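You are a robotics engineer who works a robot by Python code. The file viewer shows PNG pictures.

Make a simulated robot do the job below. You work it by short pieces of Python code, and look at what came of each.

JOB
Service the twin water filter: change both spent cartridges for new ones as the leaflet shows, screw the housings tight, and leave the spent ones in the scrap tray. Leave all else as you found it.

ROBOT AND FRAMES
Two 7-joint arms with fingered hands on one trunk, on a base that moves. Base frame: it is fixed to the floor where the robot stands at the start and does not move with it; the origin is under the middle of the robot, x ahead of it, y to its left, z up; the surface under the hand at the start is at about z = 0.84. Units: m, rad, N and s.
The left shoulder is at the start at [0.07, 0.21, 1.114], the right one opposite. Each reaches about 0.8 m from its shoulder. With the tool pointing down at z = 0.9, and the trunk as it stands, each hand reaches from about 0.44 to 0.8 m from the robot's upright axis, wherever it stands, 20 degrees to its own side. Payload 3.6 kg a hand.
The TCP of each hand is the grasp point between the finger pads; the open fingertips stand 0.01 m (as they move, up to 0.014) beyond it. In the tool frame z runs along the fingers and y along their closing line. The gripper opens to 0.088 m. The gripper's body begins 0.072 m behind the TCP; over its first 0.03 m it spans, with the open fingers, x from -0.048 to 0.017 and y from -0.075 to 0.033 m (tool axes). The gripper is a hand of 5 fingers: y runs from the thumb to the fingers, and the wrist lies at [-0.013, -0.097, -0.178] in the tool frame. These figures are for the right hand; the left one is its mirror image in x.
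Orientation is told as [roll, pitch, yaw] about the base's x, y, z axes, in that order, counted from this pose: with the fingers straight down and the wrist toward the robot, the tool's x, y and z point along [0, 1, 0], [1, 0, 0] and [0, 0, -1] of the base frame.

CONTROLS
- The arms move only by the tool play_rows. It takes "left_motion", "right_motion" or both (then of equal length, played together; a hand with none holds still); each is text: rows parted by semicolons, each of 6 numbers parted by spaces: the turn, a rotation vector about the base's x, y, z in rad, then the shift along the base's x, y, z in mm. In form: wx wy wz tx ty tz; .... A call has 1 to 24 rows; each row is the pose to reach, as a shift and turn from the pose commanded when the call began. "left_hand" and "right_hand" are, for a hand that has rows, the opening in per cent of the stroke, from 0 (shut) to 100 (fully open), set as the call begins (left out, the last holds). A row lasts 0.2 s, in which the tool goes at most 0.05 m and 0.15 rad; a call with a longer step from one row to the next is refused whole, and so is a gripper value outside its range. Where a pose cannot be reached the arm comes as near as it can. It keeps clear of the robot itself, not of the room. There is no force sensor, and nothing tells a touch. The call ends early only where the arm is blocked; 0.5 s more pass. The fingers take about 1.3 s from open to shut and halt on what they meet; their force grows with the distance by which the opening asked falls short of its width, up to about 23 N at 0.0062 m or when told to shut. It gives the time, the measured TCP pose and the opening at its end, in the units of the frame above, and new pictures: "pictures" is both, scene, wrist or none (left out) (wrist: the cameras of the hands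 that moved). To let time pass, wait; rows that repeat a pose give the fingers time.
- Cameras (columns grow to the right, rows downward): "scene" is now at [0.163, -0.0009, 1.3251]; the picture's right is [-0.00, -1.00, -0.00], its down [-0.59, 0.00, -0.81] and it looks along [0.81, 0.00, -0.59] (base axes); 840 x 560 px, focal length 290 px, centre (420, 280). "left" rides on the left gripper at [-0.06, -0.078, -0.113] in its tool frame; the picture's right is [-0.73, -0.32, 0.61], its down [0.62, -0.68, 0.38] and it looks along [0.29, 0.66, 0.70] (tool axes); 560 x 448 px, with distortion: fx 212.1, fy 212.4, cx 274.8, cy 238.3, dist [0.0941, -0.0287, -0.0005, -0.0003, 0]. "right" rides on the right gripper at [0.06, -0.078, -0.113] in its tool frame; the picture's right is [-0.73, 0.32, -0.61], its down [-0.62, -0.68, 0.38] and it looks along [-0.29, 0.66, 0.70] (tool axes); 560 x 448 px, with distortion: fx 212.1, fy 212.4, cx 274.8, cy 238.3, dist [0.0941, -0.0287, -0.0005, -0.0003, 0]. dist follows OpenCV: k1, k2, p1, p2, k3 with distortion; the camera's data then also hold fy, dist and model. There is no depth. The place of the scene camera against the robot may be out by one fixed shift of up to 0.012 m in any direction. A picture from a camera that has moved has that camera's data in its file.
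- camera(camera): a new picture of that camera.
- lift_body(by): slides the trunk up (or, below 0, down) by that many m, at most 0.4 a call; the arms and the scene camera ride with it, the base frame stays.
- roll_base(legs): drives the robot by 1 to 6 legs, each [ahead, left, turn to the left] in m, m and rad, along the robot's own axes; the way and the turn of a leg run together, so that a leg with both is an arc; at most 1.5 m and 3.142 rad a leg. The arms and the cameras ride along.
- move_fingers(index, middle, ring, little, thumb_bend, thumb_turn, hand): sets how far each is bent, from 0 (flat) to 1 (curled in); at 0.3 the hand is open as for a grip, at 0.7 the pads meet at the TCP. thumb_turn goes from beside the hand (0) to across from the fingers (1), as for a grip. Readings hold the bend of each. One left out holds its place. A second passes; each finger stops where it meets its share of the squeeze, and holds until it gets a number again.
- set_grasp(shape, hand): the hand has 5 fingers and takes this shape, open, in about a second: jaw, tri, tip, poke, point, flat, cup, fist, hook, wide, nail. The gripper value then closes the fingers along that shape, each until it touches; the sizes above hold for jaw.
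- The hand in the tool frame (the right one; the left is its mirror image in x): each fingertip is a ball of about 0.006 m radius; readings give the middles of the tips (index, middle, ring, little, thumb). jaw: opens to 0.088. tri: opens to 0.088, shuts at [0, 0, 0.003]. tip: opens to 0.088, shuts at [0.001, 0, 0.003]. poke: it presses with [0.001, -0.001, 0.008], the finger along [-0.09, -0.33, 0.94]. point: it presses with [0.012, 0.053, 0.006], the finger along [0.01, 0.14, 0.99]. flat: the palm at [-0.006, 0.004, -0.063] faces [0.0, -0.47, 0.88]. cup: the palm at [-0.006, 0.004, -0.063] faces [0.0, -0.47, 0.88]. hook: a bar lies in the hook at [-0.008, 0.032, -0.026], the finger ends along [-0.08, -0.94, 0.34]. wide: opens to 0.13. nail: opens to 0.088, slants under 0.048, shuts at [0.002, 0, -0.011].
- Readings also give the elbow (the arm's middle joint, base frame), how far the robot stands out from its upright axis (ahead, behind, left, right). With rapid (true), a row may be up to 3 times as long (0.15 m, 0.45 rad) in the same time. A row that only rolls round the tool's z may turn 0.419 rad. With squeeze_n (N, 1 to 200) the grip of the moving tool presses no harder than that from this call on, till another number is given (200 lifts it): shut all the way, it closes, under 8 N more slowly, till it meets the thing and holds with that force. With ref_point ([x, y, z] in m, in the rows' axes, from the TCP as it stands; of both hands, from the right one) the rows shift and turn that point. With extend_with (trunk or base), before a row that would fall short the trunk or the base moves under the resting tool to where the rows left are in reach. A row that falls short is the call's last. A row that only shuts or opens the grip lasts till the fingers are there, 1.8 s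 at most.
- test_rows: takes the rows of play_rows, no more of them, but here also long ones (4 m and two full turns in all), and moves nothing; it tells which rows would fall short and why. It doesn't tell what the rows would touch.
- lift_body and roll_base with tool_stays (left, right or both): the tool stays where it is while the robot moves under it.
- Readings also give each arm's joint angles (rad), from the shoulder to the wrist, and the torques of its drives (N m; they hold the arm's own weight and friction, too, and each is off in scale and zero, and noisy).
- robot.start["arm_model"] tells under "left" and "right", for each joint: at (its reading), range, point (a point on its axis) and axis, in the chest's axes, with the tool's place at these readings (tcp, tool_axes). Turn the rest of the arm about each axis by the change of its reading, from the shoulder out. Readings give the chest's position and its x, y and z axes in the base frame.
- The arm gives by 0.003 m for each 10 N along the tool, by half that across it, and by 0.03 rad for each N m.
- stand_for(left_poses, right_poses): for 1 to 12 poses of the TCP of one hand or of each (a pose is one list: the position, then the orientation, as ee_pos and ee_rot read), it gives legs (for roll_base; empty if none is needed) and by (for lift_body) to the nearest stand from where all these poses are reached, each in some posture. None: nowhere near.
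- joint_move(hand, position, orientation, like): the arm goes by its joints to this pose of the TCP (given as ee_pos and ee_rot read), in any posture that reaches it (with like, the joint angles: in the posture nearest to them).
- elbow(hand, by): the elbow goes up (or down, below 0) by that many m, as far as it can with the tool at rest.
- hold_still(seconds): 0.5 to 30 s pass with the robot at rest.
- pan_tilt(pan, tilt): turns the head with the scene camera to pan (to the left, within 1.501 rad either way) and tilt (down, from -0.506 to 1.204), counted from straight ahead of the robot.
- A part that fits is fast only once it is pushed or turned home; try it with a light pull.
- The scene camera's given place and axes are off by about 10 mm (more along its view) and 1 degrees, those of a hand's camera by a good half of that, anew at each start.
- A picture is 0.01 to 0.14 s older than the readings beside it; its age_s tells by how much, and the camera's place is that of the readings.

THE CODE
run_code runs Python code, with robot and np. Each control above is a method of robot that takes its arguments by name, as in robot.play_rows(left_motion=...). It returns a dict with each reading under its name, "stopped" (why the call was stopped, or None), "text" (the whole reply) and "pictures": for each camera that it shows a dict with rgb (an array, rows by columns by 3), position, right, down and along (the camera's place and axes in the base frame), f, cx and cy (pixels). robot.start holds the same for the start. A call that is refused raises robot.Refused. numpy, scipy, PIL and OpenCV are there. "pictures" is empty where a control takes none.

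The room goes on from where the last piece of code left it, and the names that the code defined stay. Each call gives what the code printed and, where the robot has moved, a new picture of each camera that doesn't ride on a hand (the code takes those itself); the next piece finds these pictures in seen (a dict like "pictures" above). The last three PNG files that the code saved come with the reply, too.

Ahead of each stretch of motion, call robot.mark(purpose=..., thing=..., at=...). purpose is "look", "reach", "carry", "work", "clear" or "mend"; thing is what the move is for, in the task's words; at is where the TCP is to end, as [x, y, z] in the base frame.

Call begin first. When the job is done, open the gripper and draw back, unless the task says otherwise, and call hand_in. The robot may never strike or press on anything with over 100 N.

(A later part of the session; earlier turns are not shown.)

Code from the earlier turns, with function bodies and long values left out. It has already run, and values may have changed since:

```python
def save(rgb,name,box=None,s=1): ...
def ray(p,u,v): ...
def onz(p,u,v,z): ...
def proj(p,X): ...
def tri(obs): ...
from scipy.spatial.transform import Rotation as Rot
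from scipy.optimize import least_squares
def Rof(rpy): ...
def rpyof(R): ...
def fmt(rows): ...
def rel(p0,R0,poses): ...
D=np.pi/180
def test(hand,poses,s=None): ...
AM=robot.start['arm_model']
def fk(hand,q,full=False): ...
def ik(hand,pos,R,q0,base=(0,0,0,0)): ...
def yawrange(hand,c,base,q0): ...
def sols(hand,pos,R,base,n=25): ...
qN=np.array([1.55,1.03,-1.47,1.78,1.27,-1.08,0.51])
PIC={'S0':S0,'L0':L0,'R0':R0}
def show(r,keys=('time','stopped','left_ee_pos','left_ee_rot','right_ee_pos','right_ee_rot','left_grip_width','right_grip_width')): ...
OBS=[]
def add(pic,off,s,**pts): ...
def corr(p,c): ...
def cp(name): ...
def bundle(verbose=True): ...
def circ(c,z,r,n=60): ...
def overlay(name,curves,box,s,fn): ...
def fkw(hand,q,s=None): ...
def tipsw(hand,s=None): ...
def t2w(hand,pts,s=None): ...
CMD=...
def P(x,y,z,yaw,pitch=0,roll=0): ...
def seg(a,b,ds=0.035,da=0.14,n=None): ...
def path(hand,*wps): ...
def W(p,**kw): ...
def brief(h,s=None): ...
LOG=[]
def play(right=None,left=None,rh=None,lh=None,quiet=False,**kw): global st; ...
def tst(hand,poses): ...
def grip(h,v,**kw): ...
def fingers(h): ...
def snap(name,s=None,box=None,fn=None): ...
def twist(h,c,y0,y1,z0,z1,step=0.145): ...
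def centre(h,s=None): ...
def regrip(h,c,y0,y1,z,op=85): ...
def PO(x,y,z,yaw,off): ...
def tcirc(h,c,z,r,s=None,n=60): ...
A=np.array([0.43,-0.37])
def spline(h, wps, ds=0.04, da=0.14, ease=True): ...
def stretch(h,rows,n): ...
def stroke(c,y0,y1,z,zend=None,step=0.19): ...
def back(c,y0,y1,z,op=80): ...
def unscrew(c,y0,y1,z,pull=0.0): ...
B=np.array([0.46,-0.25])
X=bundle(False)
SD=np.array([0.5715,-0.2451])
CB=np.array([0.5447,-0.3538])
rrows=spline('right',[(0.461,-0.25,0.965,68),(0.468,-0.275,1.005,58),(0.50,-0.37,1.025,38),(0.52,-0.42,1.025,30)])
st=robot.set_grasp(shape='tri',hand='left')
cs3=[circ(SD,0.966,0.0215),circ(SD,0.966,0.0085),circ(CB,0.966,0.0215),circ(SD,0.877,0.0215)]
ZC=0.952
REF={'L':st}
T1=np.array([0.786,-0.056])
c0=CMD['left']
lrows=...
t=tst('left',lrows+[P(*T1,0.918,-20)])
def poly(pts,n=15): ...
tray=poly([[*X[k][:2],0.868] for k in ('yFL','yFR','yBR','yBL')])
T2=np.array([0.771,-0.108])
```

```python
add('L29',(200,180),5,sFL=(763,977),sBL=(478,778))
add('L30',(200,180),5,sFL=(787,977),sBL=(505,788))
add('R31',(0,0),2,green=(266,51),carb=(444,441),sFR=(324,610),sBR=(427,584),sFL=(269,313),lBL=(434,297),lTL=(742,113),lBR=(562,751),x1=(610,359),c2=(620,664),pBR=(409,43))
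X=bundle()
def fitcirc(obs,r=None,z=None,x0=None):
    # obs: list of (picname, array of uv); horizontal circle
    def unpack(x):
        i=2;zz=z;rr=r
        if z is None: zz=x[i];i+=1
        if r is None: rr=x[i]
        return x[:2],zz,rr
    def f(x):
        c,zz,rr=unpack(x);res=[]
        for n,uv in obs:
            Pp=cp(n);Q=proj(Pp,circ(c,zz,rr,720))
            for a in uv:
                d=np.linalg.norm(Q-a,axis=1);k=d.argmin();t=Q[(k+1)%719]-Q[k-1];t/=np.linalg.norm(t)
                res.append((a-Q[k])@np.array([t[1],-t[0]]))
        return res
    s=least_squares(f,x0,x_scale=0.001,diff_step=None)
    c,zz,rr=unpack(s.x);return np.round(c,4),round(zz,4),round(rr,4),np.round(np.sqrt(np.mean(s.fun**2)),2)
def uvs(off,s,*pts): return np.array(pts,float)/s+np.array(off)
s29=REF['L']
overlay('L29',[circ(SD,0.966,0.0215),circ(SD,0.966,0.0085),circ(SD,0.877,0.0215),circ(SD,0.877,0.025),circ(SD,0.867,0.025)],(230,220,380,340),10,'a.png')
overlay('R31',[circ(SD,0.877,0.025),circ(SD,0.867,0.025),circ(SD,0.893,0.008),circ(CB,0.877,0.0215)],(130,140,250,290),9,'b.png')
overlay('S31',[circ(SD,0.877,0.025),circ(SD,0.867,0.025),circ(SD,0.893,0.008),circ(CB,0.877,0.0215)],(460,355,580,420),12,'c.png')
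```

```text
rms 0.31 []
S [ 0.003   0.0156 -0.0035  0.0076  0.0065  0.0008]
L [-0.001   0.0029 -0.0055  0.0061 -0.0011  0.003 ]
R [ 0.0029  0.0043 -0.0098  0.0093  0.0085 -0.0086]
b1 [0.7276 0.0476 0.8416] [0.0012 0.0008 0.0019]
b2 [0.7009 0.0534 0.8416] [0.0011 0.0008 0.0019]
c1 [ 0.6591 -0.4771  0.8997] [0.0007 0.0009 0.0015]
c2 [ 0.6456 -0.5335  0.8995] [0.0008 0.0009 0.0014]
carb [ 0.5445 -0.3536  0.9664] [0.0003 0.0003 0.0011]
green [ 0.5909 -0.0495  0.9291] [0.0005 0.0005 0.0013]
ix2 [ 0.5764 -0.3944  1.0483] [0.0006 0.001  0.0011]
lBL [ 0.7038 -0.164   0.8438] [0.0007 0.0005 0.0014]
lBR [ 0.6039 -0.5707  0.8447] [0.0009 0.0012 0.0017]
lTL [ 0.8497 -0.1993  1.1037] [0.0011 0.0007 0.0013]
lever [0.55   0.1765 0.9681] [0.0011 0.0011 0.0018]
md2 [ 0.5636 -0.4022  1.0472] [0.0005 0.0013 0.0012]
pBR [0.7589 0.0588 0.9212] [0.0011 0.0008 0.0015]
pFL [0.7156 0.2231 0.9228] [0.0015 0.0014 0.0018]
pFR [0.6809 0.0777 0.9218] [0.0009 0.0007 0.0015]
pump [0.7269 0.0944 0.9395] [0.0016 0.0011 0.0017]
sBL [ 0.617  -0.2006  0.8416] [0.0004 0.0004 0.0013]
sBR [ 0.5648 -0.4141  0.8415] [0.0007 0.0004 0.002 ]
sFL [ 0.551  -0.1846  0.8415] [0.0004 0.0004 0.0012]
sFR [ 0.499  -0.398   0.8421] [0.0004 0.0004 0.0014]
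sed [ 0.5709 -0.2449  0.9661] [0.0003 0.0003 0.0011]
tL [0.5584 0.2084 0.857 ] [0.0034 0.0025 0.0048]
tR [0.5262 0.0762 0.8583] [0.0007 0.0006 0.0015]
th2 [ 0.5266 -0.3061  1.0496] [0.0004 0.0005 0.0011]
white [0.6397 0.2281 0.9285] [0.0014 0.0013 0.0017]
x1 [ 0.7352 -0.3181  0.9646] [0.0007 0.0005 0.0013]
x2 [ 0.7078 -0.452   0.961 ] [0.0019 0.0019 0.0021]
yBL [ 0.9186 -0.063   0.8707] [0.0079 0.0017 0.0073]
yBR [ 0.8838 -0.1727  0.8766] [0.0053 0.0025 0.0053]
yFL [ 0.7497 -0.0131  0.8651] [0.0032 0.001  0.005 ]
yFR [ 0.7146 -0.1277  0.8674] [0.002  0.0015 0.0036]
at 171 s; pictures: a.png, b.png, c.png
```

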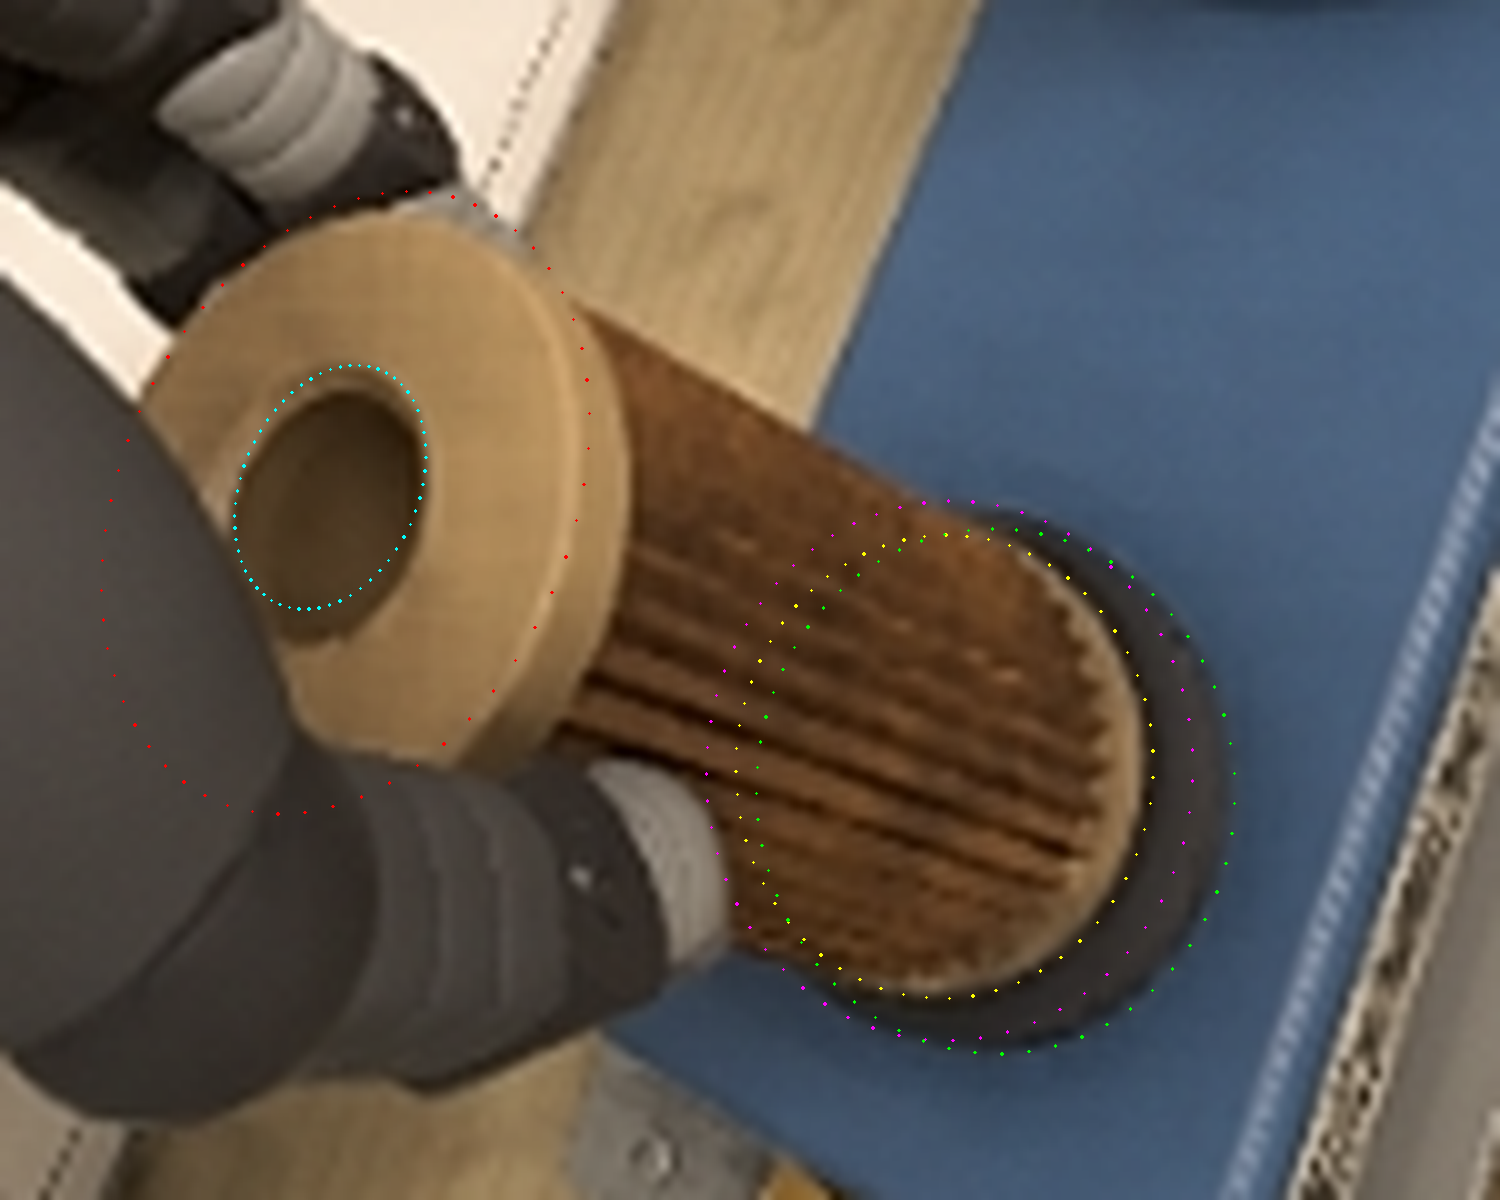

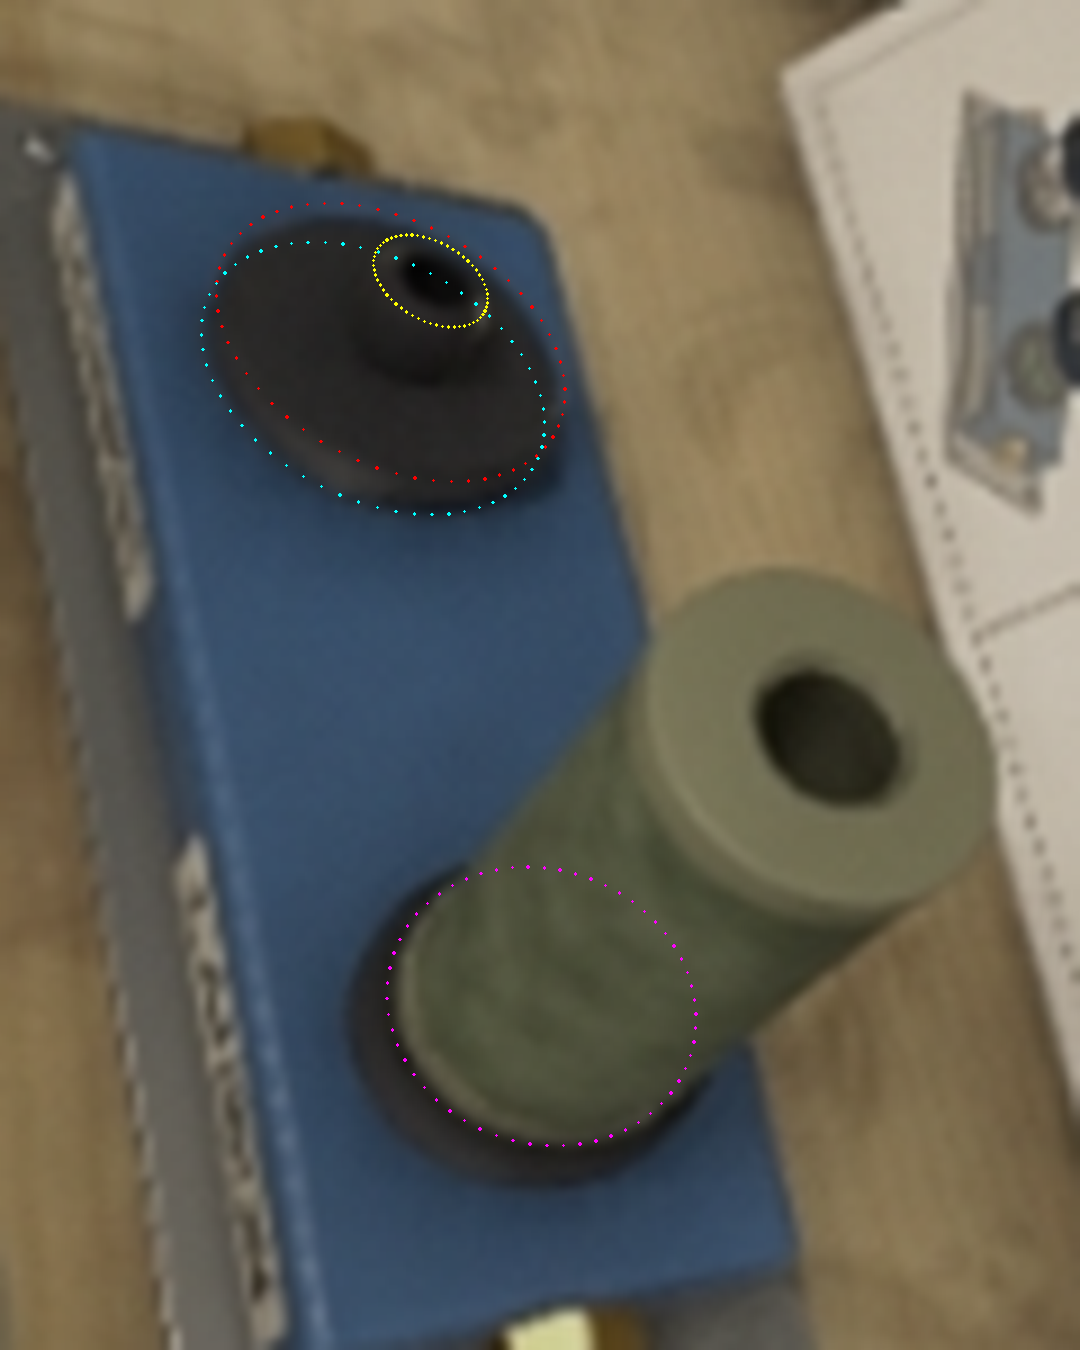

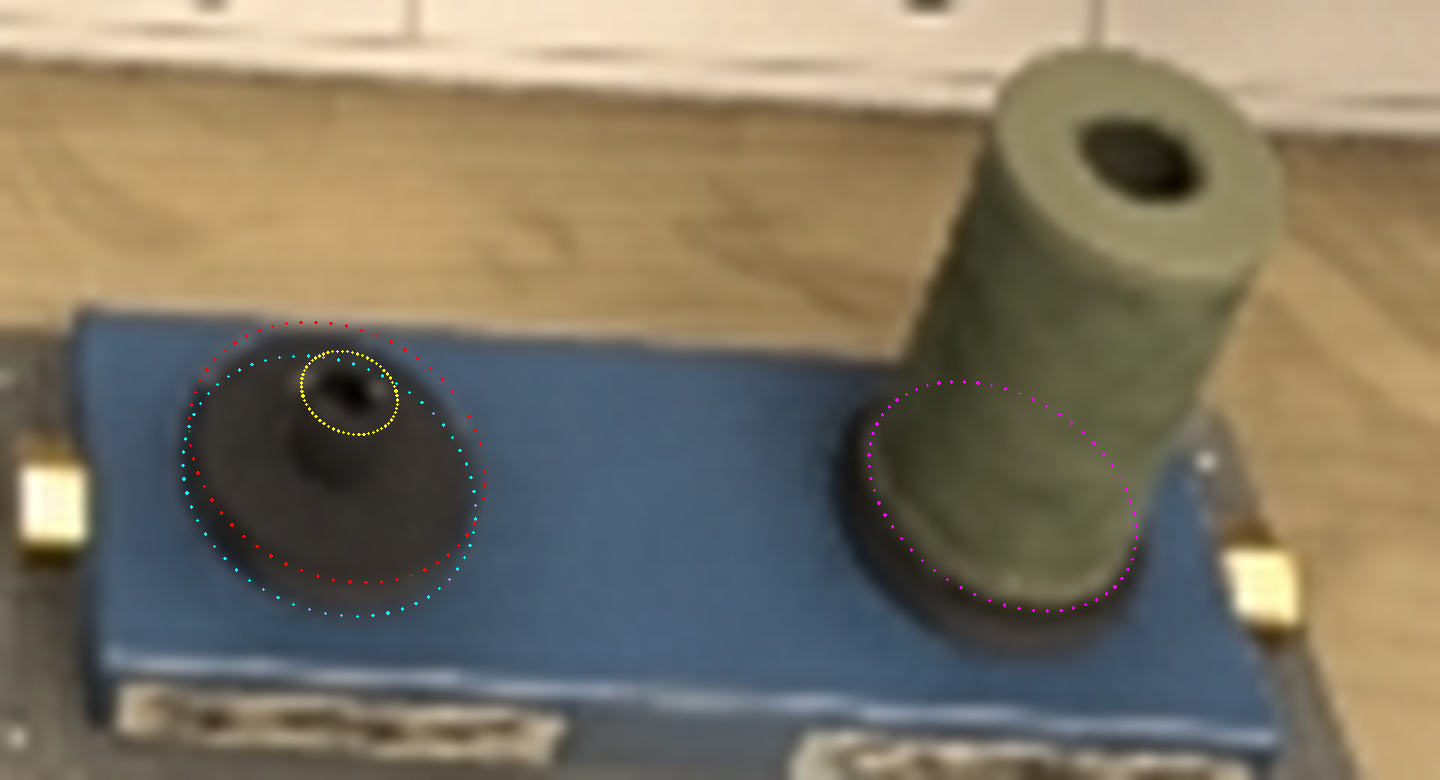

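```python
play(left=[P(*T1,z,-20) for z in (0.94,0.928,0.922,0.9185)]);fingers('left')
snap('L32',5,(220,180,460,380))
print('spout',tri([(cp('L0'),657/2,562/2),(cp('S0'),280+572/6,220+548/6),(cp('S27'),220+597/6,285+632/6)]))
print('arc top',tri([(cp('S1'),195+600/6,255+600/6),(cp('L0'),640/2,590/2)]),tri([(cp('S27'),220+535/6,285+625/6),(cp('R26'),100+835/4,150+22/4)]))
print('barrel top',tri([(cp('S27'),220+358/6,285+187/6),(cp('L18'),487/2,810/2),(cp('L1'),355/2,707/2)]))
print('corner',tri([(cp('S27'),220+345/6,285+30/6),(cp('L18'),390/2,730/2)]))
for n,uv in (('S0',(215,368)),('S1',(92,460)),('S27',(125,484)),('L0',(440/2,886/2))): print('table FL',onz(cp(n),*uv,0.84).round(3))
print('wall corner',tri([(cp('S0'),303,65),(cp('L18'),290/2,738/2)]))
for n,uv in (('S0',(303,65)),('S1',(200,70)),('S27',(200,72))):
    o,d=ray(cp(n),*uv);print(n,o.round(3),d.round(3),(o+d*(1.1-o[0])/d[0]).round(3))
```

```text
t 172.3 left stopped: None pos [0.7849, -0.0535, 0.9196] rot [  0.3   0.1 -20.1] err mm [-1.1  2.5  1.1] rerr [ 0.3 -0.  -0.1] w 0.0332
  tips [[-0.0072, 0.023, 0.003], [0.0084, 0.0245, 0.0024], [0.021, -0.0041, -0.0555], [0.0313, -0.0039, -0.0589], [0.0004, -0.0244, 0.002]] bend [0.55, 0.54, 1.0, 1.0, 0.55, 1.0] 
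  q [1.463, 0.325, -1.787, 1.093, 1.105, -0.803, 0.838] tq [14.16, 0.81, 5.99, -0.9, 0.02, 0.37, -0.08]
spout (array([0.5992, 0.086 , 0.9161]), [0.0014, 0.002, 0.0006])
arc top (array([0.5717, 0.0934, 0.9587]), [0.0011, 0.0011]) (array([0.5589, 0.0872, 0.9677]), [0.0073, 0.0073])
barrel top (array([0.7409, 0.169 , 0.9911]), [0.0012, 0.0008, 0.0005])
corner (array([1.0458, 0.2788, 0.8423]), [0.0005, 0.0005])
table FL [0.518 0.397 0.84 ]
table FL [0.522 0.406 0.84 ]
table FL [0.525 0.411 0.84 ]
table FL [0.524 0.401 0.84 ]
wall corner (array([0.436 , 0.0288, 1.3001]), [0.0582, 0.0582])
S0 [ 0.151 -0.004  1.314] [0.953 0.303 0.015] [1.1   0.297 1.33 ]
S1 [ 0.246 -0.046  1.315] [0.927 0.375 0.004] [1.1   0.299 1.318]
S27 [ 0.247 -0.046  1.407] [ 0.927  0.376 -0.   ] [1.1   0.3   1.406]
at 172 s; pictures: scene, l.png
```

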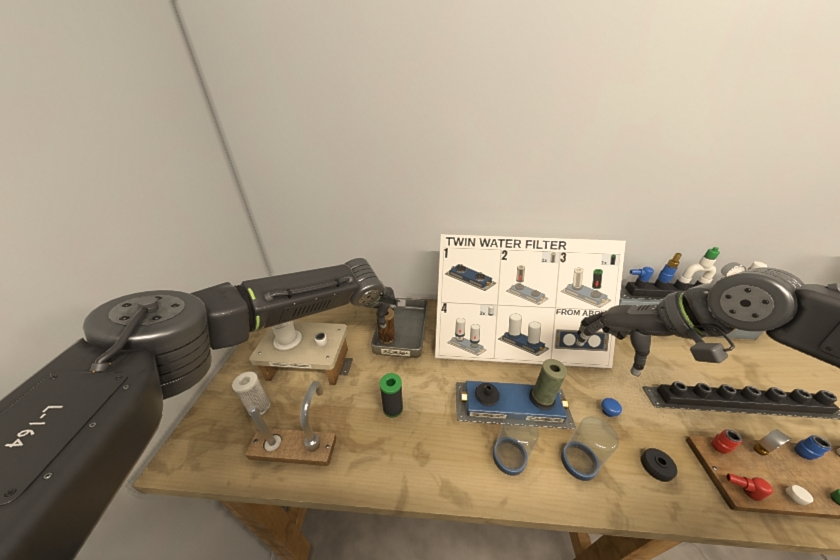

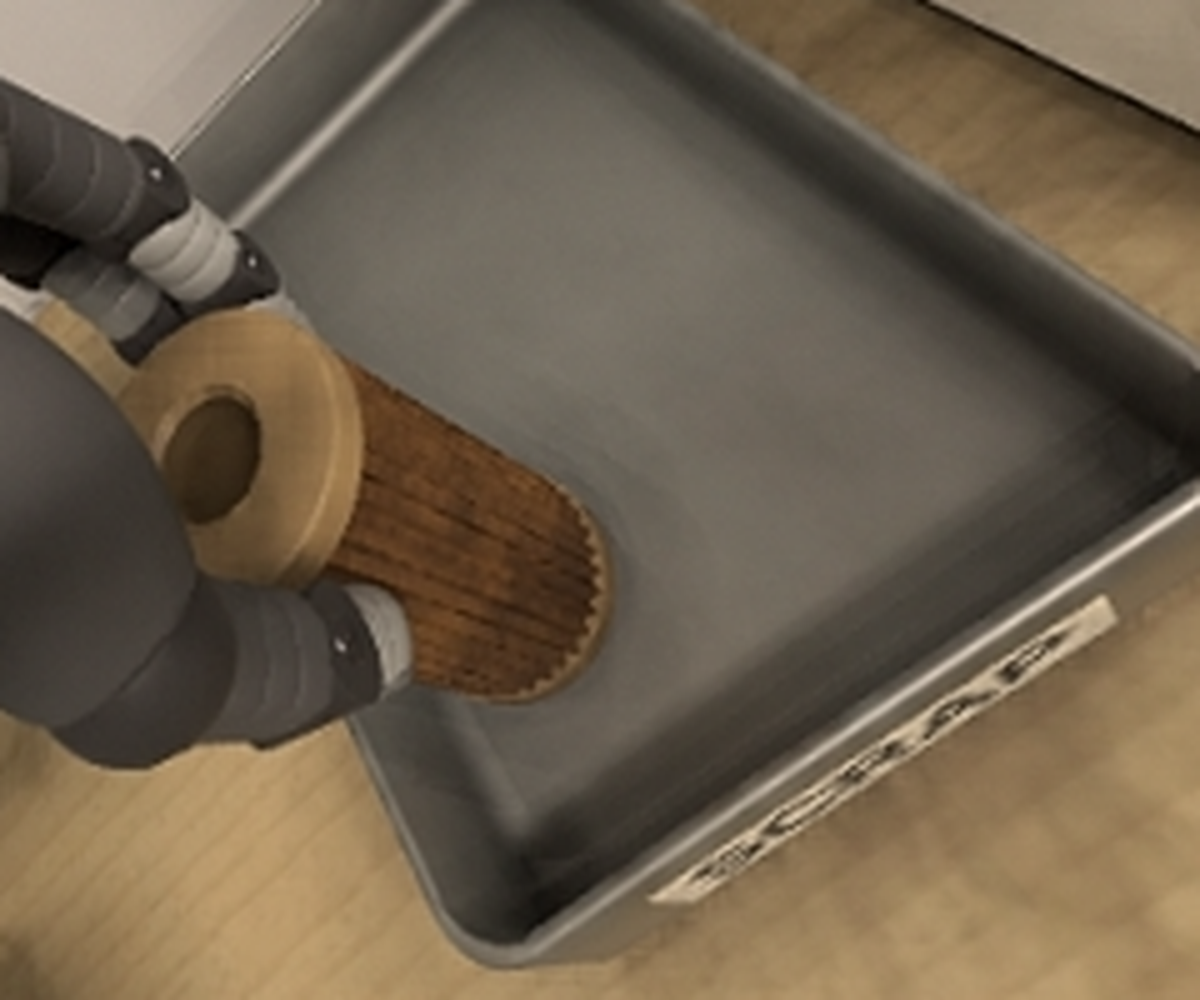

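```python
def wall(pt):
    n=np.array([-0.232,-0.973]);return float((np.array(pt[:2])-np.array([1.07,0.29]))@n)
def swivel(h,q,s):
    a,b,pts=fkw(h,q,s);S,E,Wr=pts[1],pts[3],pts[5];u=(Wr-S)/np.linalg.norm(Wr-S)
    up=np.array([0,0,1.])-u*u[2];up/=np.linalg.norm(up);side=np.cross(up,u)*(1 if h=='left' else -1)
    return round(float(np.arctan2((E-S)@up,(E-S)@side)/D))
for h in ('left','right'):
    last=None;o=[]
    for s in LOG:
        v=(tuple(np.round(s[h+'_ee_pos'],2)),round(s[h+'_ee_rot'][2]/D))
        if last is None or np.abs(np.array(v[0])-last[0]).max()>0.02 or abs(v[1]-last[1])>5: o.append(([float(x) for x in v[0]],v[1],swivel(h,s[h+'_joint angles'],s)))
        last=v
    print(h,o if h=='left' else o[-22:])
BASE=(0.0985,-0.0185,-0.161,st['chest position'][2]-1.1145)
WH=X['white'][:2]
rg=np.array(AM['left']['range'])
for yaw in (-40,-20,0,20):
  for z in (0.915,1.05):
    out=[]
    for q1 in (0.6,0.9,1.2,1.5,1.8,2.1,2.4,2.7):
        q,e=ik('left',(*WH,z),Rof([0,0,yaw*D]),np.array([q1,0.6,-q1-0.1,1.9,1.3,-1,1]),BASE)
        a,b,pts=fkw('left',q)
        if e<0.02: out.append((swivel('left',q,st),round(wall(pts[3]),3),round(float(q[5]),2),round(float(q[2]),2)))
    print(yaw,z,'wrist wall',round(wall(pts[5]),3),sorted(set(out)))
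```

```text
left [([0.67, -0.03, 1.13], -9, 5), ([0.66, 0.02, 1.11], -40, 5), ([0.57, -0.24, 1.01], -50, 11), ([0.57, -0.24, 0.95], -50, 10), ([0.78, -0.05, 0.96], -20, 10), ([0.78, -0.05, 0.92], -20, 10)]
right [([0.54, -0.35, 0.97], 100, 13), ([0.55, -0.36, 1.03], 74, 8), ([0.43, -0.37, 0.94], 60, 11), ([0.57, -0.25, 1.0], -85, 49), ([0.57, -0.25, 0.96], -85, 49), ([0.57, -0.25, 0.96], 25, 20), ([0.57, -0.25, 0.96], 135, 32), ([0.57, -0.25, 0.96], -85, 46), ([0.57, -0.25, 0.96], 25, 22), ([0.57, -0.24, 0.96], 135, 31), ([0.57, -0.24, 0.96], -85, 45), ([0.57, -0.24, 0.96], 25, 21), ([0.57, -0.25, 0.96], 135, 33), ([0.57, -0.25, 0.96], -85, 45), ([0.57, -0.24, 0.96], 25, 21), ([0.57, -0.24, 0.97], 135, 34), ([0.57, -0.25, 0.96], -85, 45), ([0.57, -0.25, 0.97], 25, 21), ([0.57, -0.25, 0.97], 135, 35), ([0.57, -0.24, 1.03], 95, 20), ([0.46, -0.25, 0.93], 70, 17), ([0.52, -0.42, 1.02], 30, 5)]
-40 0.915 wrist wall 0.107 [(-11, 0.026, -0.9, -0.58), (-8, 0.023, -0.87, -0.65), (6, 0.013, -0.67, -1.37), (11, 0.013, -0.61, -1.7), (16, 0.014, -0.53, -2.03), (22, 0.017, -0.45, -2.33), (27, 0.021, -0.37, -2.54)]
-40 1.05 wrist wall 0.107 [(-18, 0.017, -1.21, -0.5), (-11, 0.011, -1.11, -0.79), (-5, 0.009, -1.03, -1.18), (-2, 0.008, -0.97, -1.51), (2, 0.009, -0.92, -1.83), (6, 0.01, -0.86, -2.15), (11, 0.013, -0.79, -2.44), (13, 0.015, -0.75, -2.54)]
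-20 0.915 wrist wall 0.138 [(-13, 0.029, -0.99, -0.51), (-8, 0.022, -0.92, -0.69), (6, 0.013, -0.76, -1.41), (11, 0.013, -0.7, -1.74), (16, 0.014, -0.64, -2.07), (22, 0.018, -0.56, -2.39), (26, 0.021, -0.51, -2.54)]
-20 1.05 wrist wall 0.138 [(-16, 0.015, -1.24, -0.57), (-9, 0.01, -1.15, -0.89), (-5, 0.009, -1.08, -1.22), (-1, 0.008, -1.03, -1.55), (2, 0.009, -0.98, -1.88), (7, 0.01, -0.91, -2.23), (13, 0.015, -0.82, -2.54)]
0 0.915 wrist wall 0.172 [(-11, 0.03, -1.15, -0.69), (-3, 0.021, -1.07, -1.05), (4, 0.018, -1.01, -1.38), (9, 0.017, -0.95, -1.71), (15, 0.018, -0.9, -2.03), (21, 0.022, -0.83, -2.32), (28, 0.029, -0.77, -2.54)]
0 1.05 wrist wall 0.172 [(-13, 0.017, -1.38, -0.8), (-11, 0.015, -1.35, -0.91), (-5, 0.012, -1.28, -1.23), (-1, 0.012, -1.22, -1.56), (4, 0.012, -1.16, -1.9), (10, 0.015, -1.08, -2.26), (17, 0.022, -0.98, -2.54)]
20 0.915 wrist wall 0.204 [(-9, 0.034, -1.38, -0.96), (-7, 0.032, -1.36, -1.05), (1, 0.027, -1.3, -1.38), (8, 0.026, -1.23, -1.71), (15, 0.028, -1.17, -2.03), (23, 0.035, -1.09, -2.32), (31, 0.046, -1.01, -2.53), (31, 0.047, -1.01, -2.54)]
20 1.05 wrist wall 0.204 [(6, 0.021, -1.38, -1.93), (7, 0.022, -1.37, -1.98), (14, 0.028, -1.27, -2.28), (23, 0.039, -1.16, -2.54)]
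at 172 s; pictures: none, as the robot has not moved
```

```python
def fkb(hand,q,base):
    a,b,pts=fk(hand,q,True);Rb=Rot.from_euler('z',base[2]).as_matrix();o=np.array([base[0]+0.003,base[1],1.1145+base[3]])
    return [Rb@x+o for x in pts]
qLn=np.array([1.6,0.5,-1.7,1.7,1.2,-0.9,0.9])
GR=X['green'][:2]
for base in [(0.0985,-0.13,-0.16,.1),(0.07,-0.12,-0.16,.1),(0.07,-0.15,-0.16,.1),(0.05,-0.12,-0.16,.1),(0.07,-0.12,-0.05,.1),(0.07,-0.15,0,.1),(0.07,-0.12,-0.3,.1)]:
    w=[]
    for z,yaw in ((0.915,-30),(1.06,-30)):
        q,e=ik('left',(*WH,z),Rof([0,0,yaw*D]),qLn,base);w.append((round(wall(fkb('left',q,base)[3]),3),round(float(e),2)))
    print(base,'wall',w)
    print('   L',[yawrange('left',c,base,qLn) for c in [(*CB,0.952),(*CB,1.03),(*SD,0.952),(*SD,1.03),(*GR,0.915),(*T2,0.918),(*T2,0.98)]])
    print('   R',[yawrange('right',c,base,qN) for c in [(*CB,0.957),(*CB,1.08),(*SD,0.957),(*SD,1.08),(*A,0.93),(*B,0.93)]])
```

```text
(0.0985, -0.13, -0.16, 0.1) wall [(0.111, 0.0), (0.11, 0.0)]
   L [[-150, 10], [-150, 20], [-160, 60], [-150, 60], [-180, 90], [-90, 60], [-90, 60]]
   R [[-110, 150], [-90, 120], [-100, 150], [-90, 130], [None, None], [-60, 190]]
(0.07, -0.12, -0.16, 0.1) wall [(0.112, 0.0), (0.109, 0.0)]
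   L [[-140, 10], [-140, 10], [-150, 50], [-140, 50], [-160, 90], [-70, 50], [-80, 50]]
   R [[-110, 140], [-90, 110], [-90, 130], [-80, 120], [-80, 190], [-90, 190]]
(0.07, -0.15, -0.16, 0.1) wall [(0.14, 0.0), (0.137, 0.0)]
   L [[-140, 20], [-140, 20], [-150, 70], [-150, 60], [-160, 100], [-70, 60], [-80, 60]]
   R [[-110, 140], [-90, 120], [-90, 140], [-80, 120], [-70, 190], [-100, 190]]
(0.05, -0.12, -0.16, 0.1) wall [(0.121, 0.0), (0.117, 0.0)]
   L [[-130, 10], [-130, 10], [-140, 50], [-140, 50], [-150, 90], [-60, 40], [-60, 40]]
   R [[-100, 130], [-90, 110], [-90, 130], [-80, 110], [-80, 190], [-100, 190]]
(0.07, -0.12, -0.05, 0.1) wall [(0.113, 0.0), (0.109, 0.0)]
   L [[-120, 0], [-120, 0], [-140, 40], [-140, 40], [-150, 90], [-50, 30], [-60, 40]]
   R [[-100, 140], [-80, 120], [-100, 140], [-80, 130], [None, None], [-60, 190]]
(0.07, -0.15, 0, 0.1) wall [(0.143, 0.0), (0.138, 0.0)]
   L [[-120, 0], [-130, 0], [-140, 40], [-130, 40], [-140, 90], [-50, 30], [-60, 40]]
   R [[-100, 150], [-80, 130], [-90, 150], [-80, 130], [None, None], [-60, 190]]
(0.07, -0.12, -0.3, 0.1) wall [(0.118, 0.0), (0.116, 0.0)]
   L [[-150, 30], [-150, 30], [-160, 70], [-150, 60], [-170, 90], [-90, 60], [-90, 60]]
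   R [[-110, 120], [-90, 110], [-90, 120], [-80, 110], [-90, 190], [-110, 190]]
at 172 s; pictures: none, as the robot has not moved
```

```python
robot.mark(purpose='clear',thing='spent sediment cartridge',at=[0.63,-0.14,1.03])
play(left=[P(*T1,0.9175,-20)]*3,lh=72);fingers('left')
lrows=spline('left',[(0.786,-0.056,0.95,-20),(0.765,-0.058,0.985,-23),(0.69,-0.09,1.02,-35),(0.625,-0.15,1.03,-50)])
t=tst('left',lrows);print(len(lrows),t)
if t.startswith('every') and st['left_grip_width']>0.052 and play(left=lrows):
    robot.mark(purpose='reach',thing='spent carbon cartridge',at=[float(CB[0]),float(CB[1]),ZC])
    before=st
    st=robot.roll_base(legs=[[-0.007,-0.135,0.0]]);print(st['text'])
```

```text
t 173.5 left stopped: None pos [0.7848, -0.0542, 0.9184] rot [  0.3   0.1 -20.1] err mm [-1.2  1.8  0.9] rerr [ 0.3 -0.  -0.1] w 0.0625
  tips [[-0.0062, 0.0372, 0.003], [0.0076, 0.0385, 0.0031], [0.0214, -0.0055, -0.0503], [0.0311, -0.0065, -0.0554], [-0.0004, -0.0374, 0.0021]] bend [0.42, 0.41, 0.98, 1.0, 0.43, 0.99] 
  q [1.461, 0.326, -1.787, 1.094, 1.103, -0.801, 0.841] tq [14.09, 1.4, 5.85, -0.81, 0.0, 0.28, -0.08]
8 every row is in reach
t 175.8 left stopped: None pos [0.6234, -0.1485, 1.0296] rot [  0.1   0.2 -49.7] err mm [-1.6  1.5 -0.4] rerr [0.2 0.1 0.3] w 0.0639
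time: 177.6
left_ee_pos: [0.595, -0.2809, 1.0292]
left_ee_rot: [0.001, 0.004, -0.867]
left_grip_width: 0.0639
left_shape: tri
left_bend: [0.41, 0.41, 0.95, 0.96, 0.41, 0.99]
left_fingertips: [[-0.0069, 0.0382, 0.0028], [0.0076, 0.0385, 0.0031], [0.0213, -0.0056, -0.0461], [0.0306, -0.0081, -0.0524], [-0.0003, -0.0387, 0.003]]
left_joint angles: [1.682, 0.386, -1.719, 1.691, 1.236, -0.937, 0.749]
left_joint torques: [12.25, 2.03, 6.77, -0.66, -0.06, 0.38, -0.05]
left_elbow: [0.4772, 0.0902, 1.2423]
right_ee_pos: [0.4913, -0.5524, 1.0223]
right_ee_rot: [0.007, -0.001, 0.52]
right_grip_width: 0.0756
right_shape: tri
right_bend: [0.36, 0.36, 0.95, 0.96, 0.36, 0.98]
right_fingertips: [[0.0071, 0.0422, 0.0038], [-0.0067, 0.0442, 0.0042], [-0.021, -0.0061, -0.0462], [-0.031, -0.0065, -0.0521], [0.0002, -0.0443, 0.0021]]
right_joint angles: [2.007, 1.419, -2.08, 1.925, 1.765, -0.843, -0.262]
right_joint torques: [8.31, -5.23, 5.65, 1.22, 0.11, 0.38, -0.03]
right_elbow: [0.1277, -0.6743, 1.2306]
trunk travel left (down, up): [-0.748, 0.192]
robot x, y, heading: [0.0718, -0.1467, -0.157]
stands out: [0.596, 0.267, 0.359, 0.579]
chest position: [0.0716, -0.1518, 1.2124]
chest axes: [[0.987, -0.1605, -0.0027], [0.1605, 0.987, 0.0028], [0.0022, -0.0031, 1.0]]
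head pan, tilt: [0.0, 0.625]
at 178 s; pictures: scene
```

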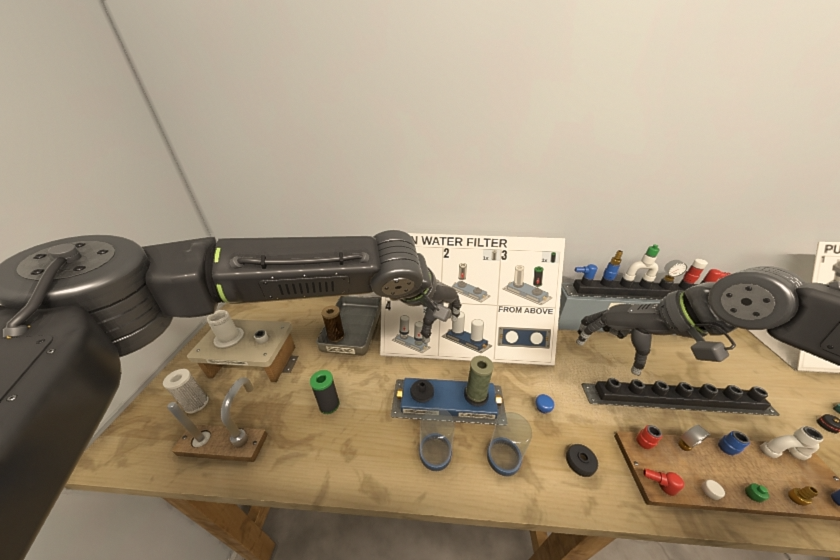

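```python
PIC['S33']=st['pictures']['scene'];snap('L33');snap('R33')
CMD['left']=P(0.5963,-0.2824,1.0292,-50);CMD['right']=P(0.4913,-0.5524,1.0235,30)
lrows=spline('left',[(0.553,-0.342,1.017,-50),(*CB,0.998,-50)],ds=0.035)
print(tst('left',lrows+[P(*CB,ZC,-50)]));play(left=lrows,lh=80)
snap('L34');snap('S34')
cs3=[circ(CB,0.966,0.021),circ(CB,0.966,0.0085),circ(CB,0.877,0.021),circ(CB,0.867,0.024)]
overlay('L34',cs3,(240,200,420,360),8,'a.png')
overlay('L33',[circ(CB,0.966,0.021),circ(SD,0.877,0.024),circ(SD,0.893,0.008),circ(SD,0.867,0.024),[X[k] for k in ('sFL','sBL','sFR')]],(260,150,540,440),5,'b.png')
overlay('S33',[circ(CB,0.966,0.021),circ(SD,0.877,0.024),circ(SD,0.893,0.008),circ(T1,0.931,0.021),[X[k] for k in ('sFL','sBL','sFR','green','white')]],(150,290,550,480),4,'c.png')
```

```text
every row is in reach
t 179.0 left stopped: None pos [0.5435, -0.3507, 0.9985] rot [  0.1   0.2 -49.7] err mm [-1.2  3.1  0.5] rerr [0.2 0.1 0.3] w 0.0697
at 179 s; pictures: scene, a.png, b.png, c.png
```

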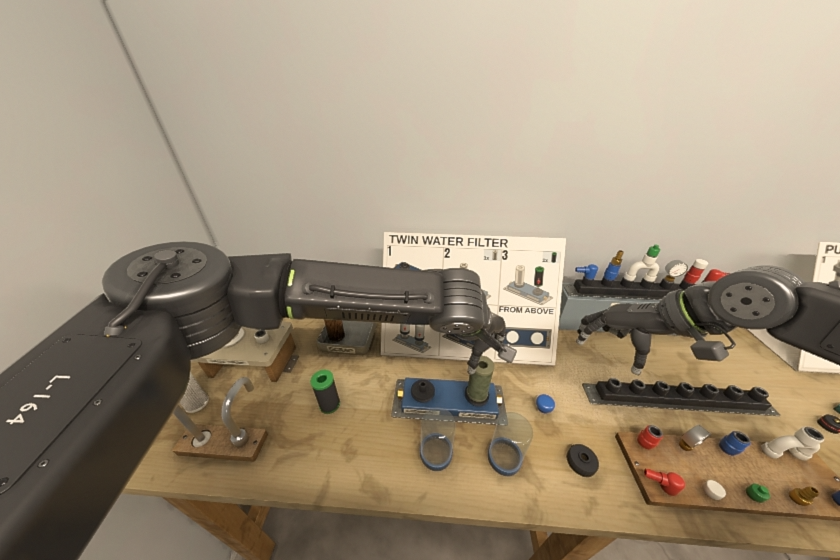

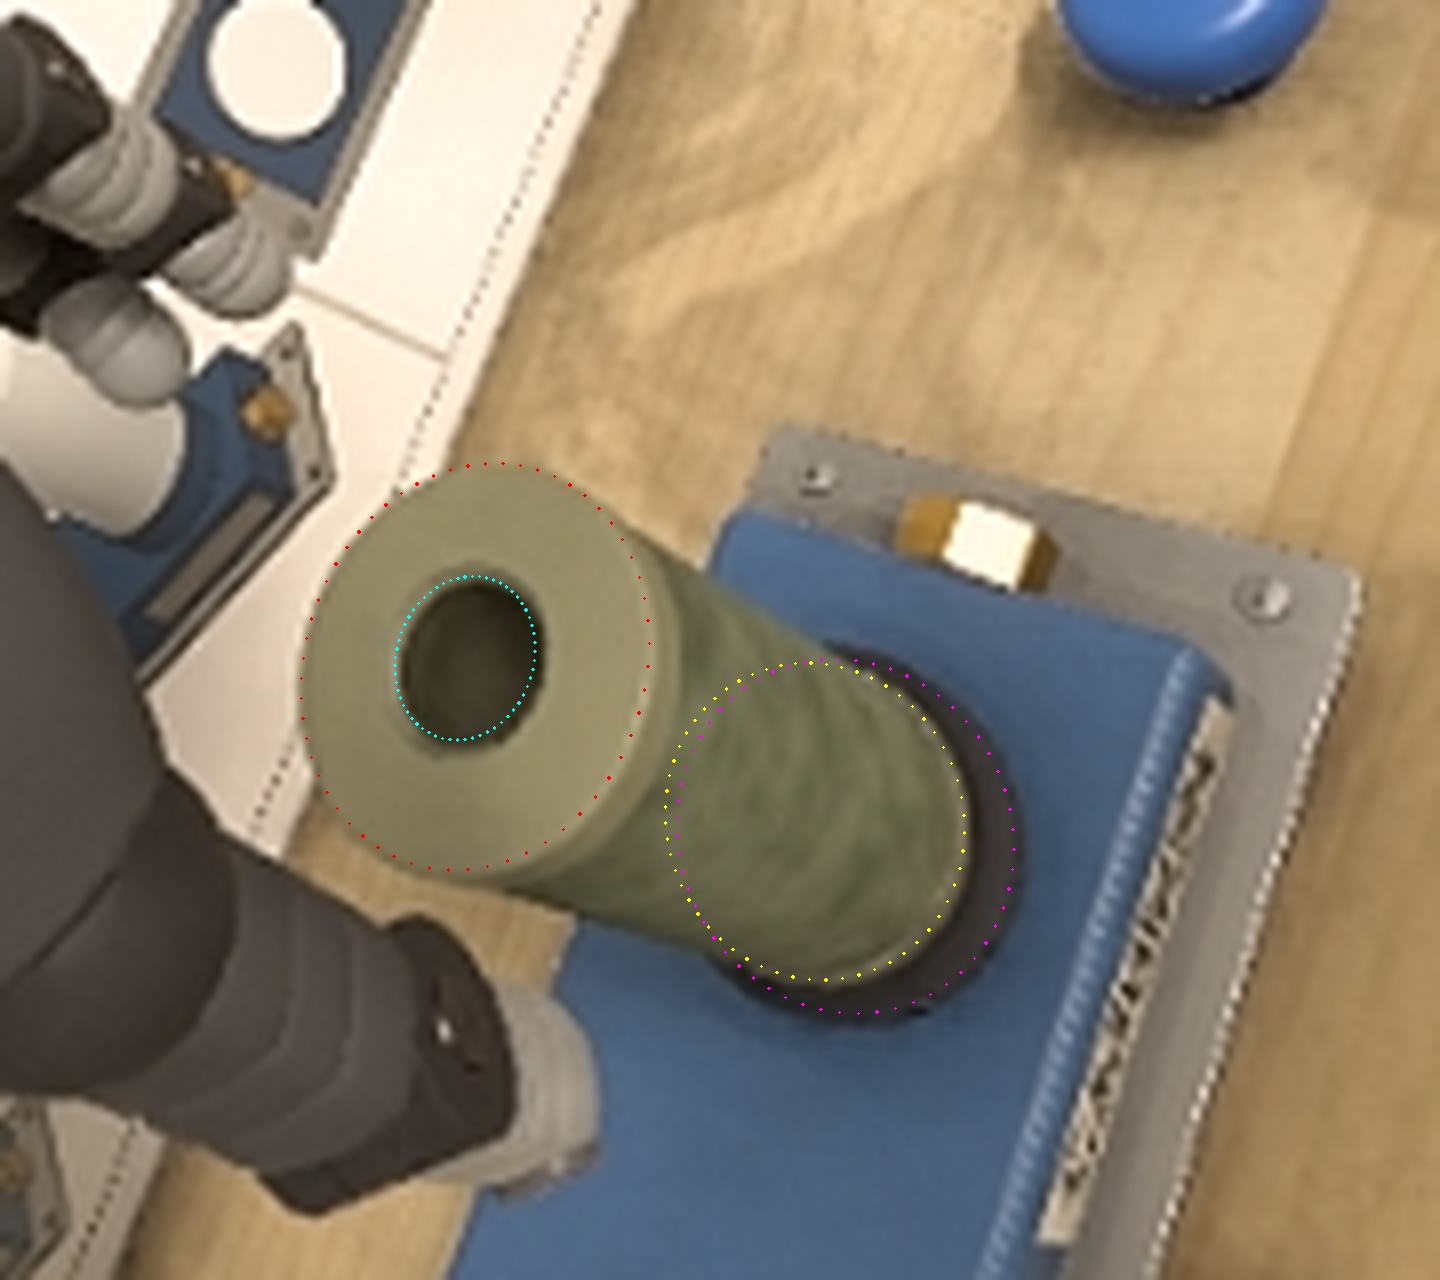

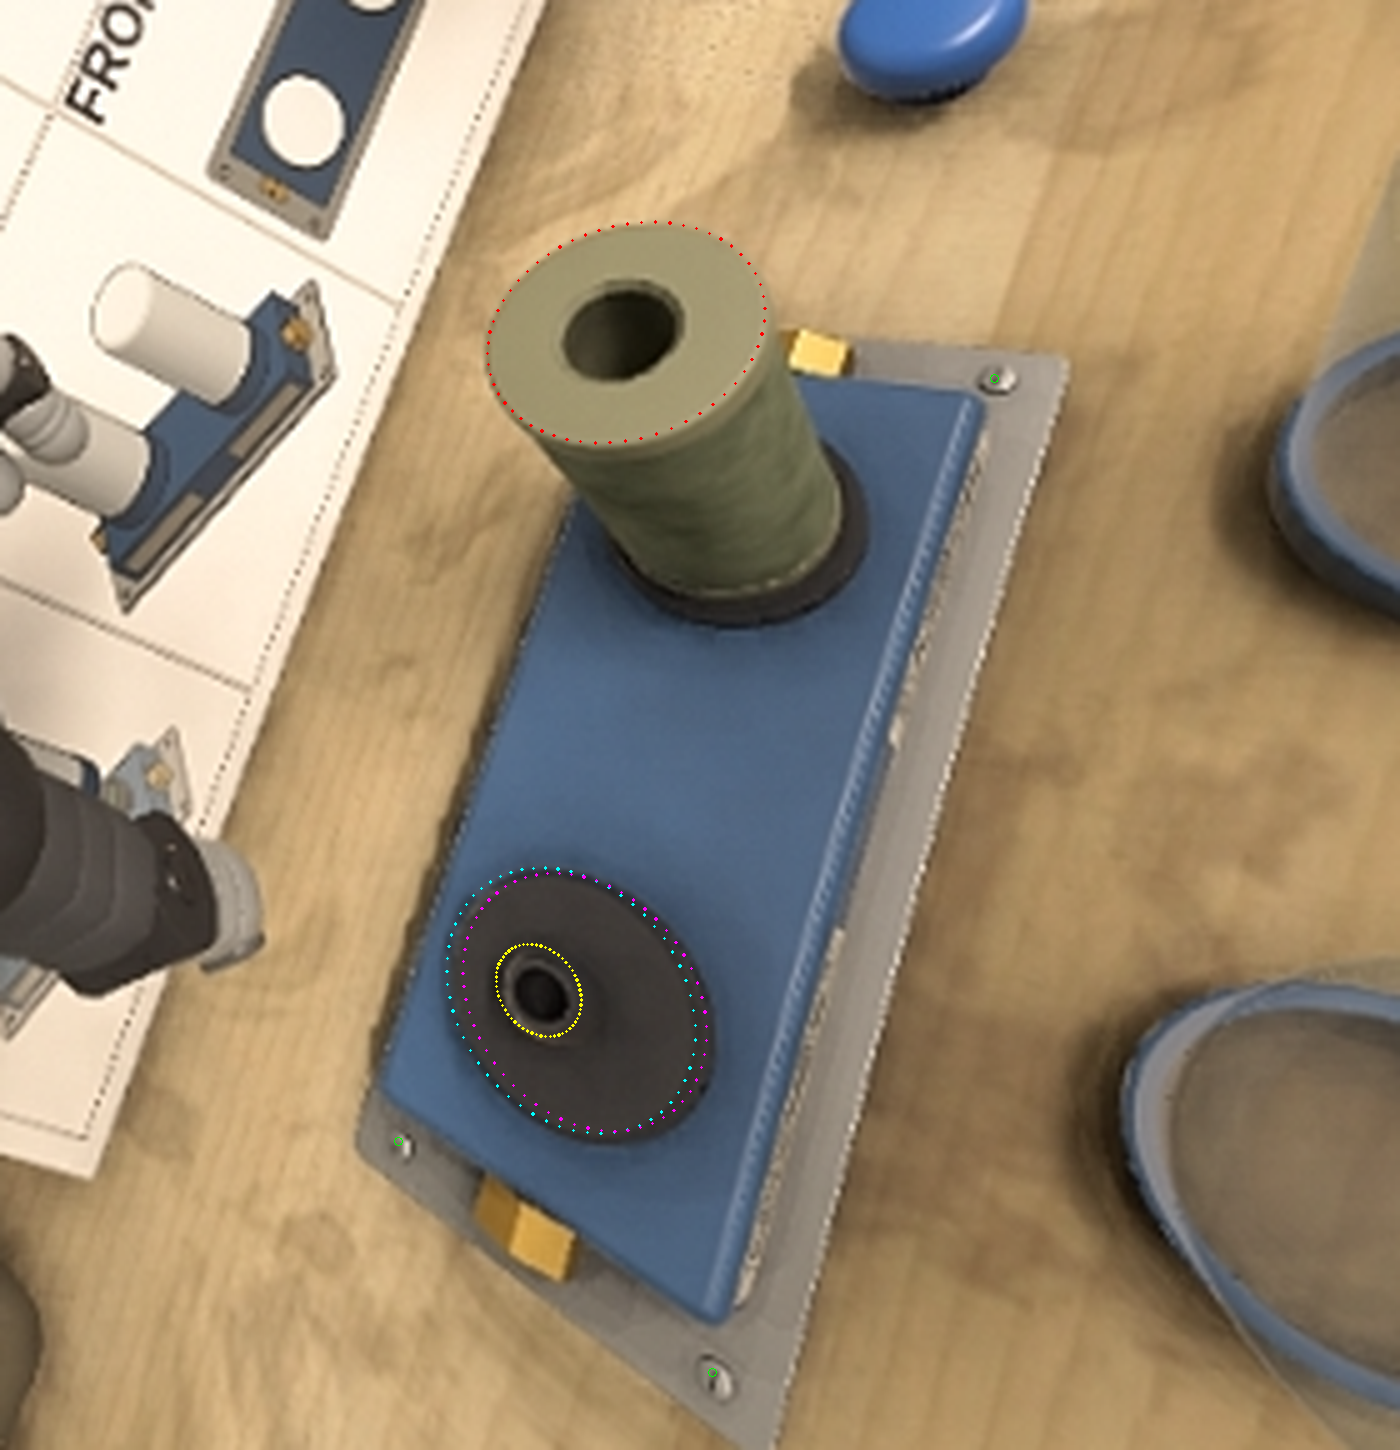

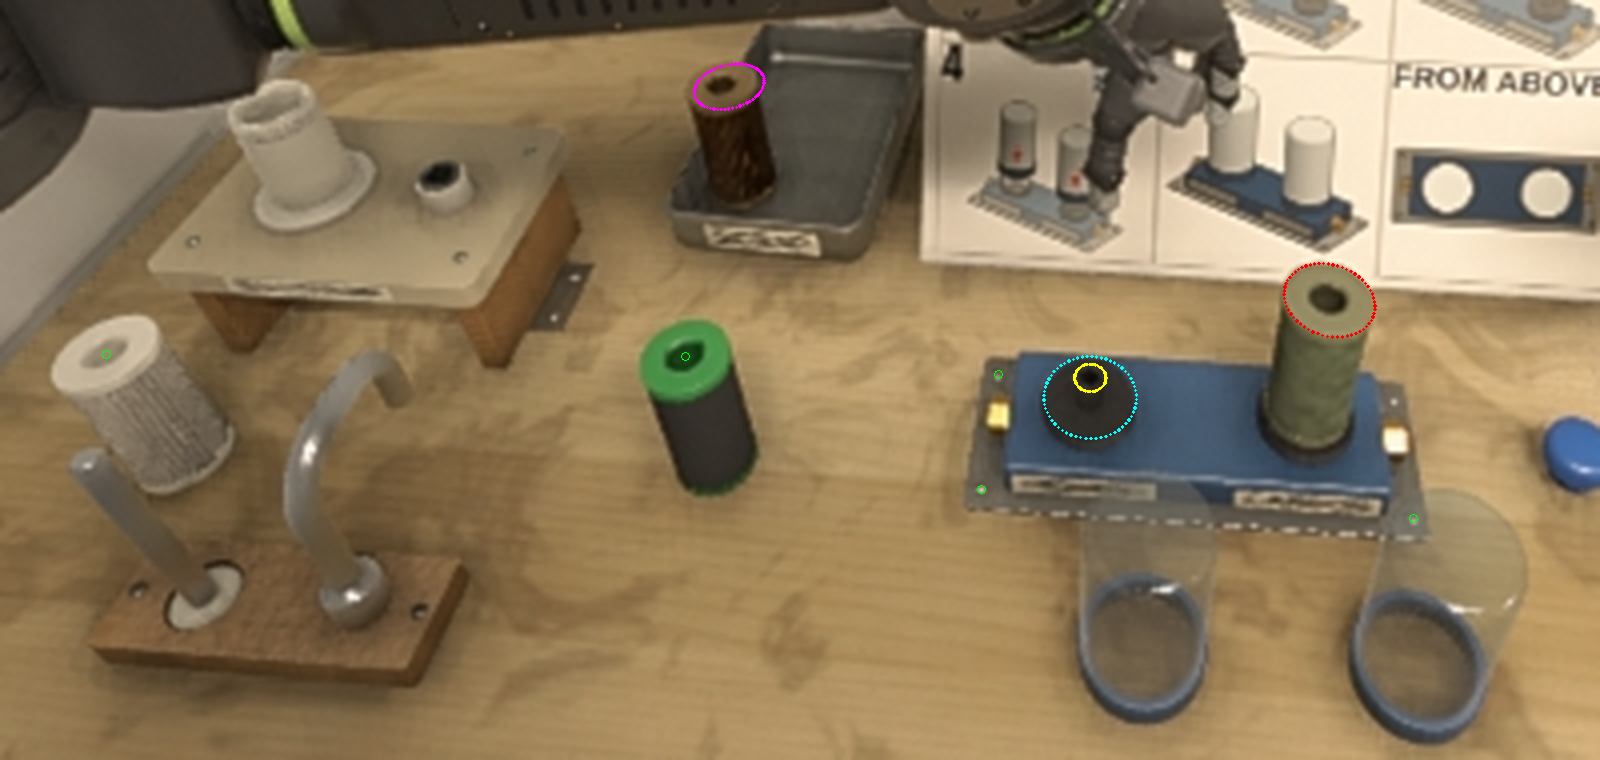

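```python
def rebias(h,d): CMD[h]=(CMD[h][0]+np.array(d),CMD[h][1])
rebias('left',[-0.0012,0.0024,0.0005])
play(left=[P(*CB,0.985,-50),P(*CB,0.967,-50),P(*CB,0.956,-50),P(*CB,ZC,-50)])
grip('left',0);centre('left');snap('L35');REF['Lc']=st
T2=np.array([0.795,-0.112])
robot.mark(purpose='carry',thing='spent carbon cartridge',at=[0.795,-0.112,0.918])
play(left=[P(*CB,ZC+d,-50) for d in (0.004,0.011,0.022)]);centre('left');snap('L36')
if st['left_ee_pos'][2]>ZC+0.019:
    lrows=spline('left',[(CB[0]+0.003,CB[1]+0.005,1.0,-48),(0.575,-0.29,1.015,-42),(0.635,-0.17,1.015,-30),(0.71,-0.118,1.005,-22),(0.778,-0.113,0.98,-20),(*T2,0.955,-20)],ds=0.036)
    t=tst('left',lrows+[P(*T2,0.918,-20)]);print(len(lrows),t)
    if t.startswith('every'): play(left=lrows)
snap('L37');snap('S37')
overlay('L37',[circ(T2,0.843,0.021),tcirc('left',(0,0),0.075,0.021)],(200,130,480,420),4.5,'a.png')
save(PIC['L35']['rgb'],'b.png',(200,180,440,380),5)
```

```text
t 180.3 left stopped: None pos [0.5446, -0.3538, 0.9524] rot [  0.    0.2 -49.7] err mm [-0.1  0.   0.4] rerr [0.1 0.1 0.3] w 0.0697
t 182.5 left stopped: None pos [0.5444, -0.3537, 0.9521] rot [  0.1   0.2 -49.7] err mm [-0.3  0.1  0.1] rerr [0.2 0.1 0.3] w 0.0315
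  grip centre tool [2.3 0.1] r 23.9 world [ 0.5462 -0.3523  0.9491] tip z [0.0025 0.0031 0.0028]
t 183.7 left stopped: None pos [0.5449, -0.3529, 0.9728] rot [  0.    0.2 -49.7] err mm [ 0.2  0.9 -1.2] rerr [0.1 0.1 0.3] w 0.0313
  grip centre tool [1.6 0. ] r 24.0 world [ 0.5462 -0.3518  0.9698] tip z [0.0029 0.0024 0.0021]
13 every row is in reach
t 187.5 left stopped: None pos [0.7935, -0.1117, 0.9544] rot [ -0.1   0.3 -19.7] err mm [-1.5  0.3 -0.6] rerr [-0.   0.3  0.3] w 0.0307
at 188 s; pictures: scene, a.png, b.png
```

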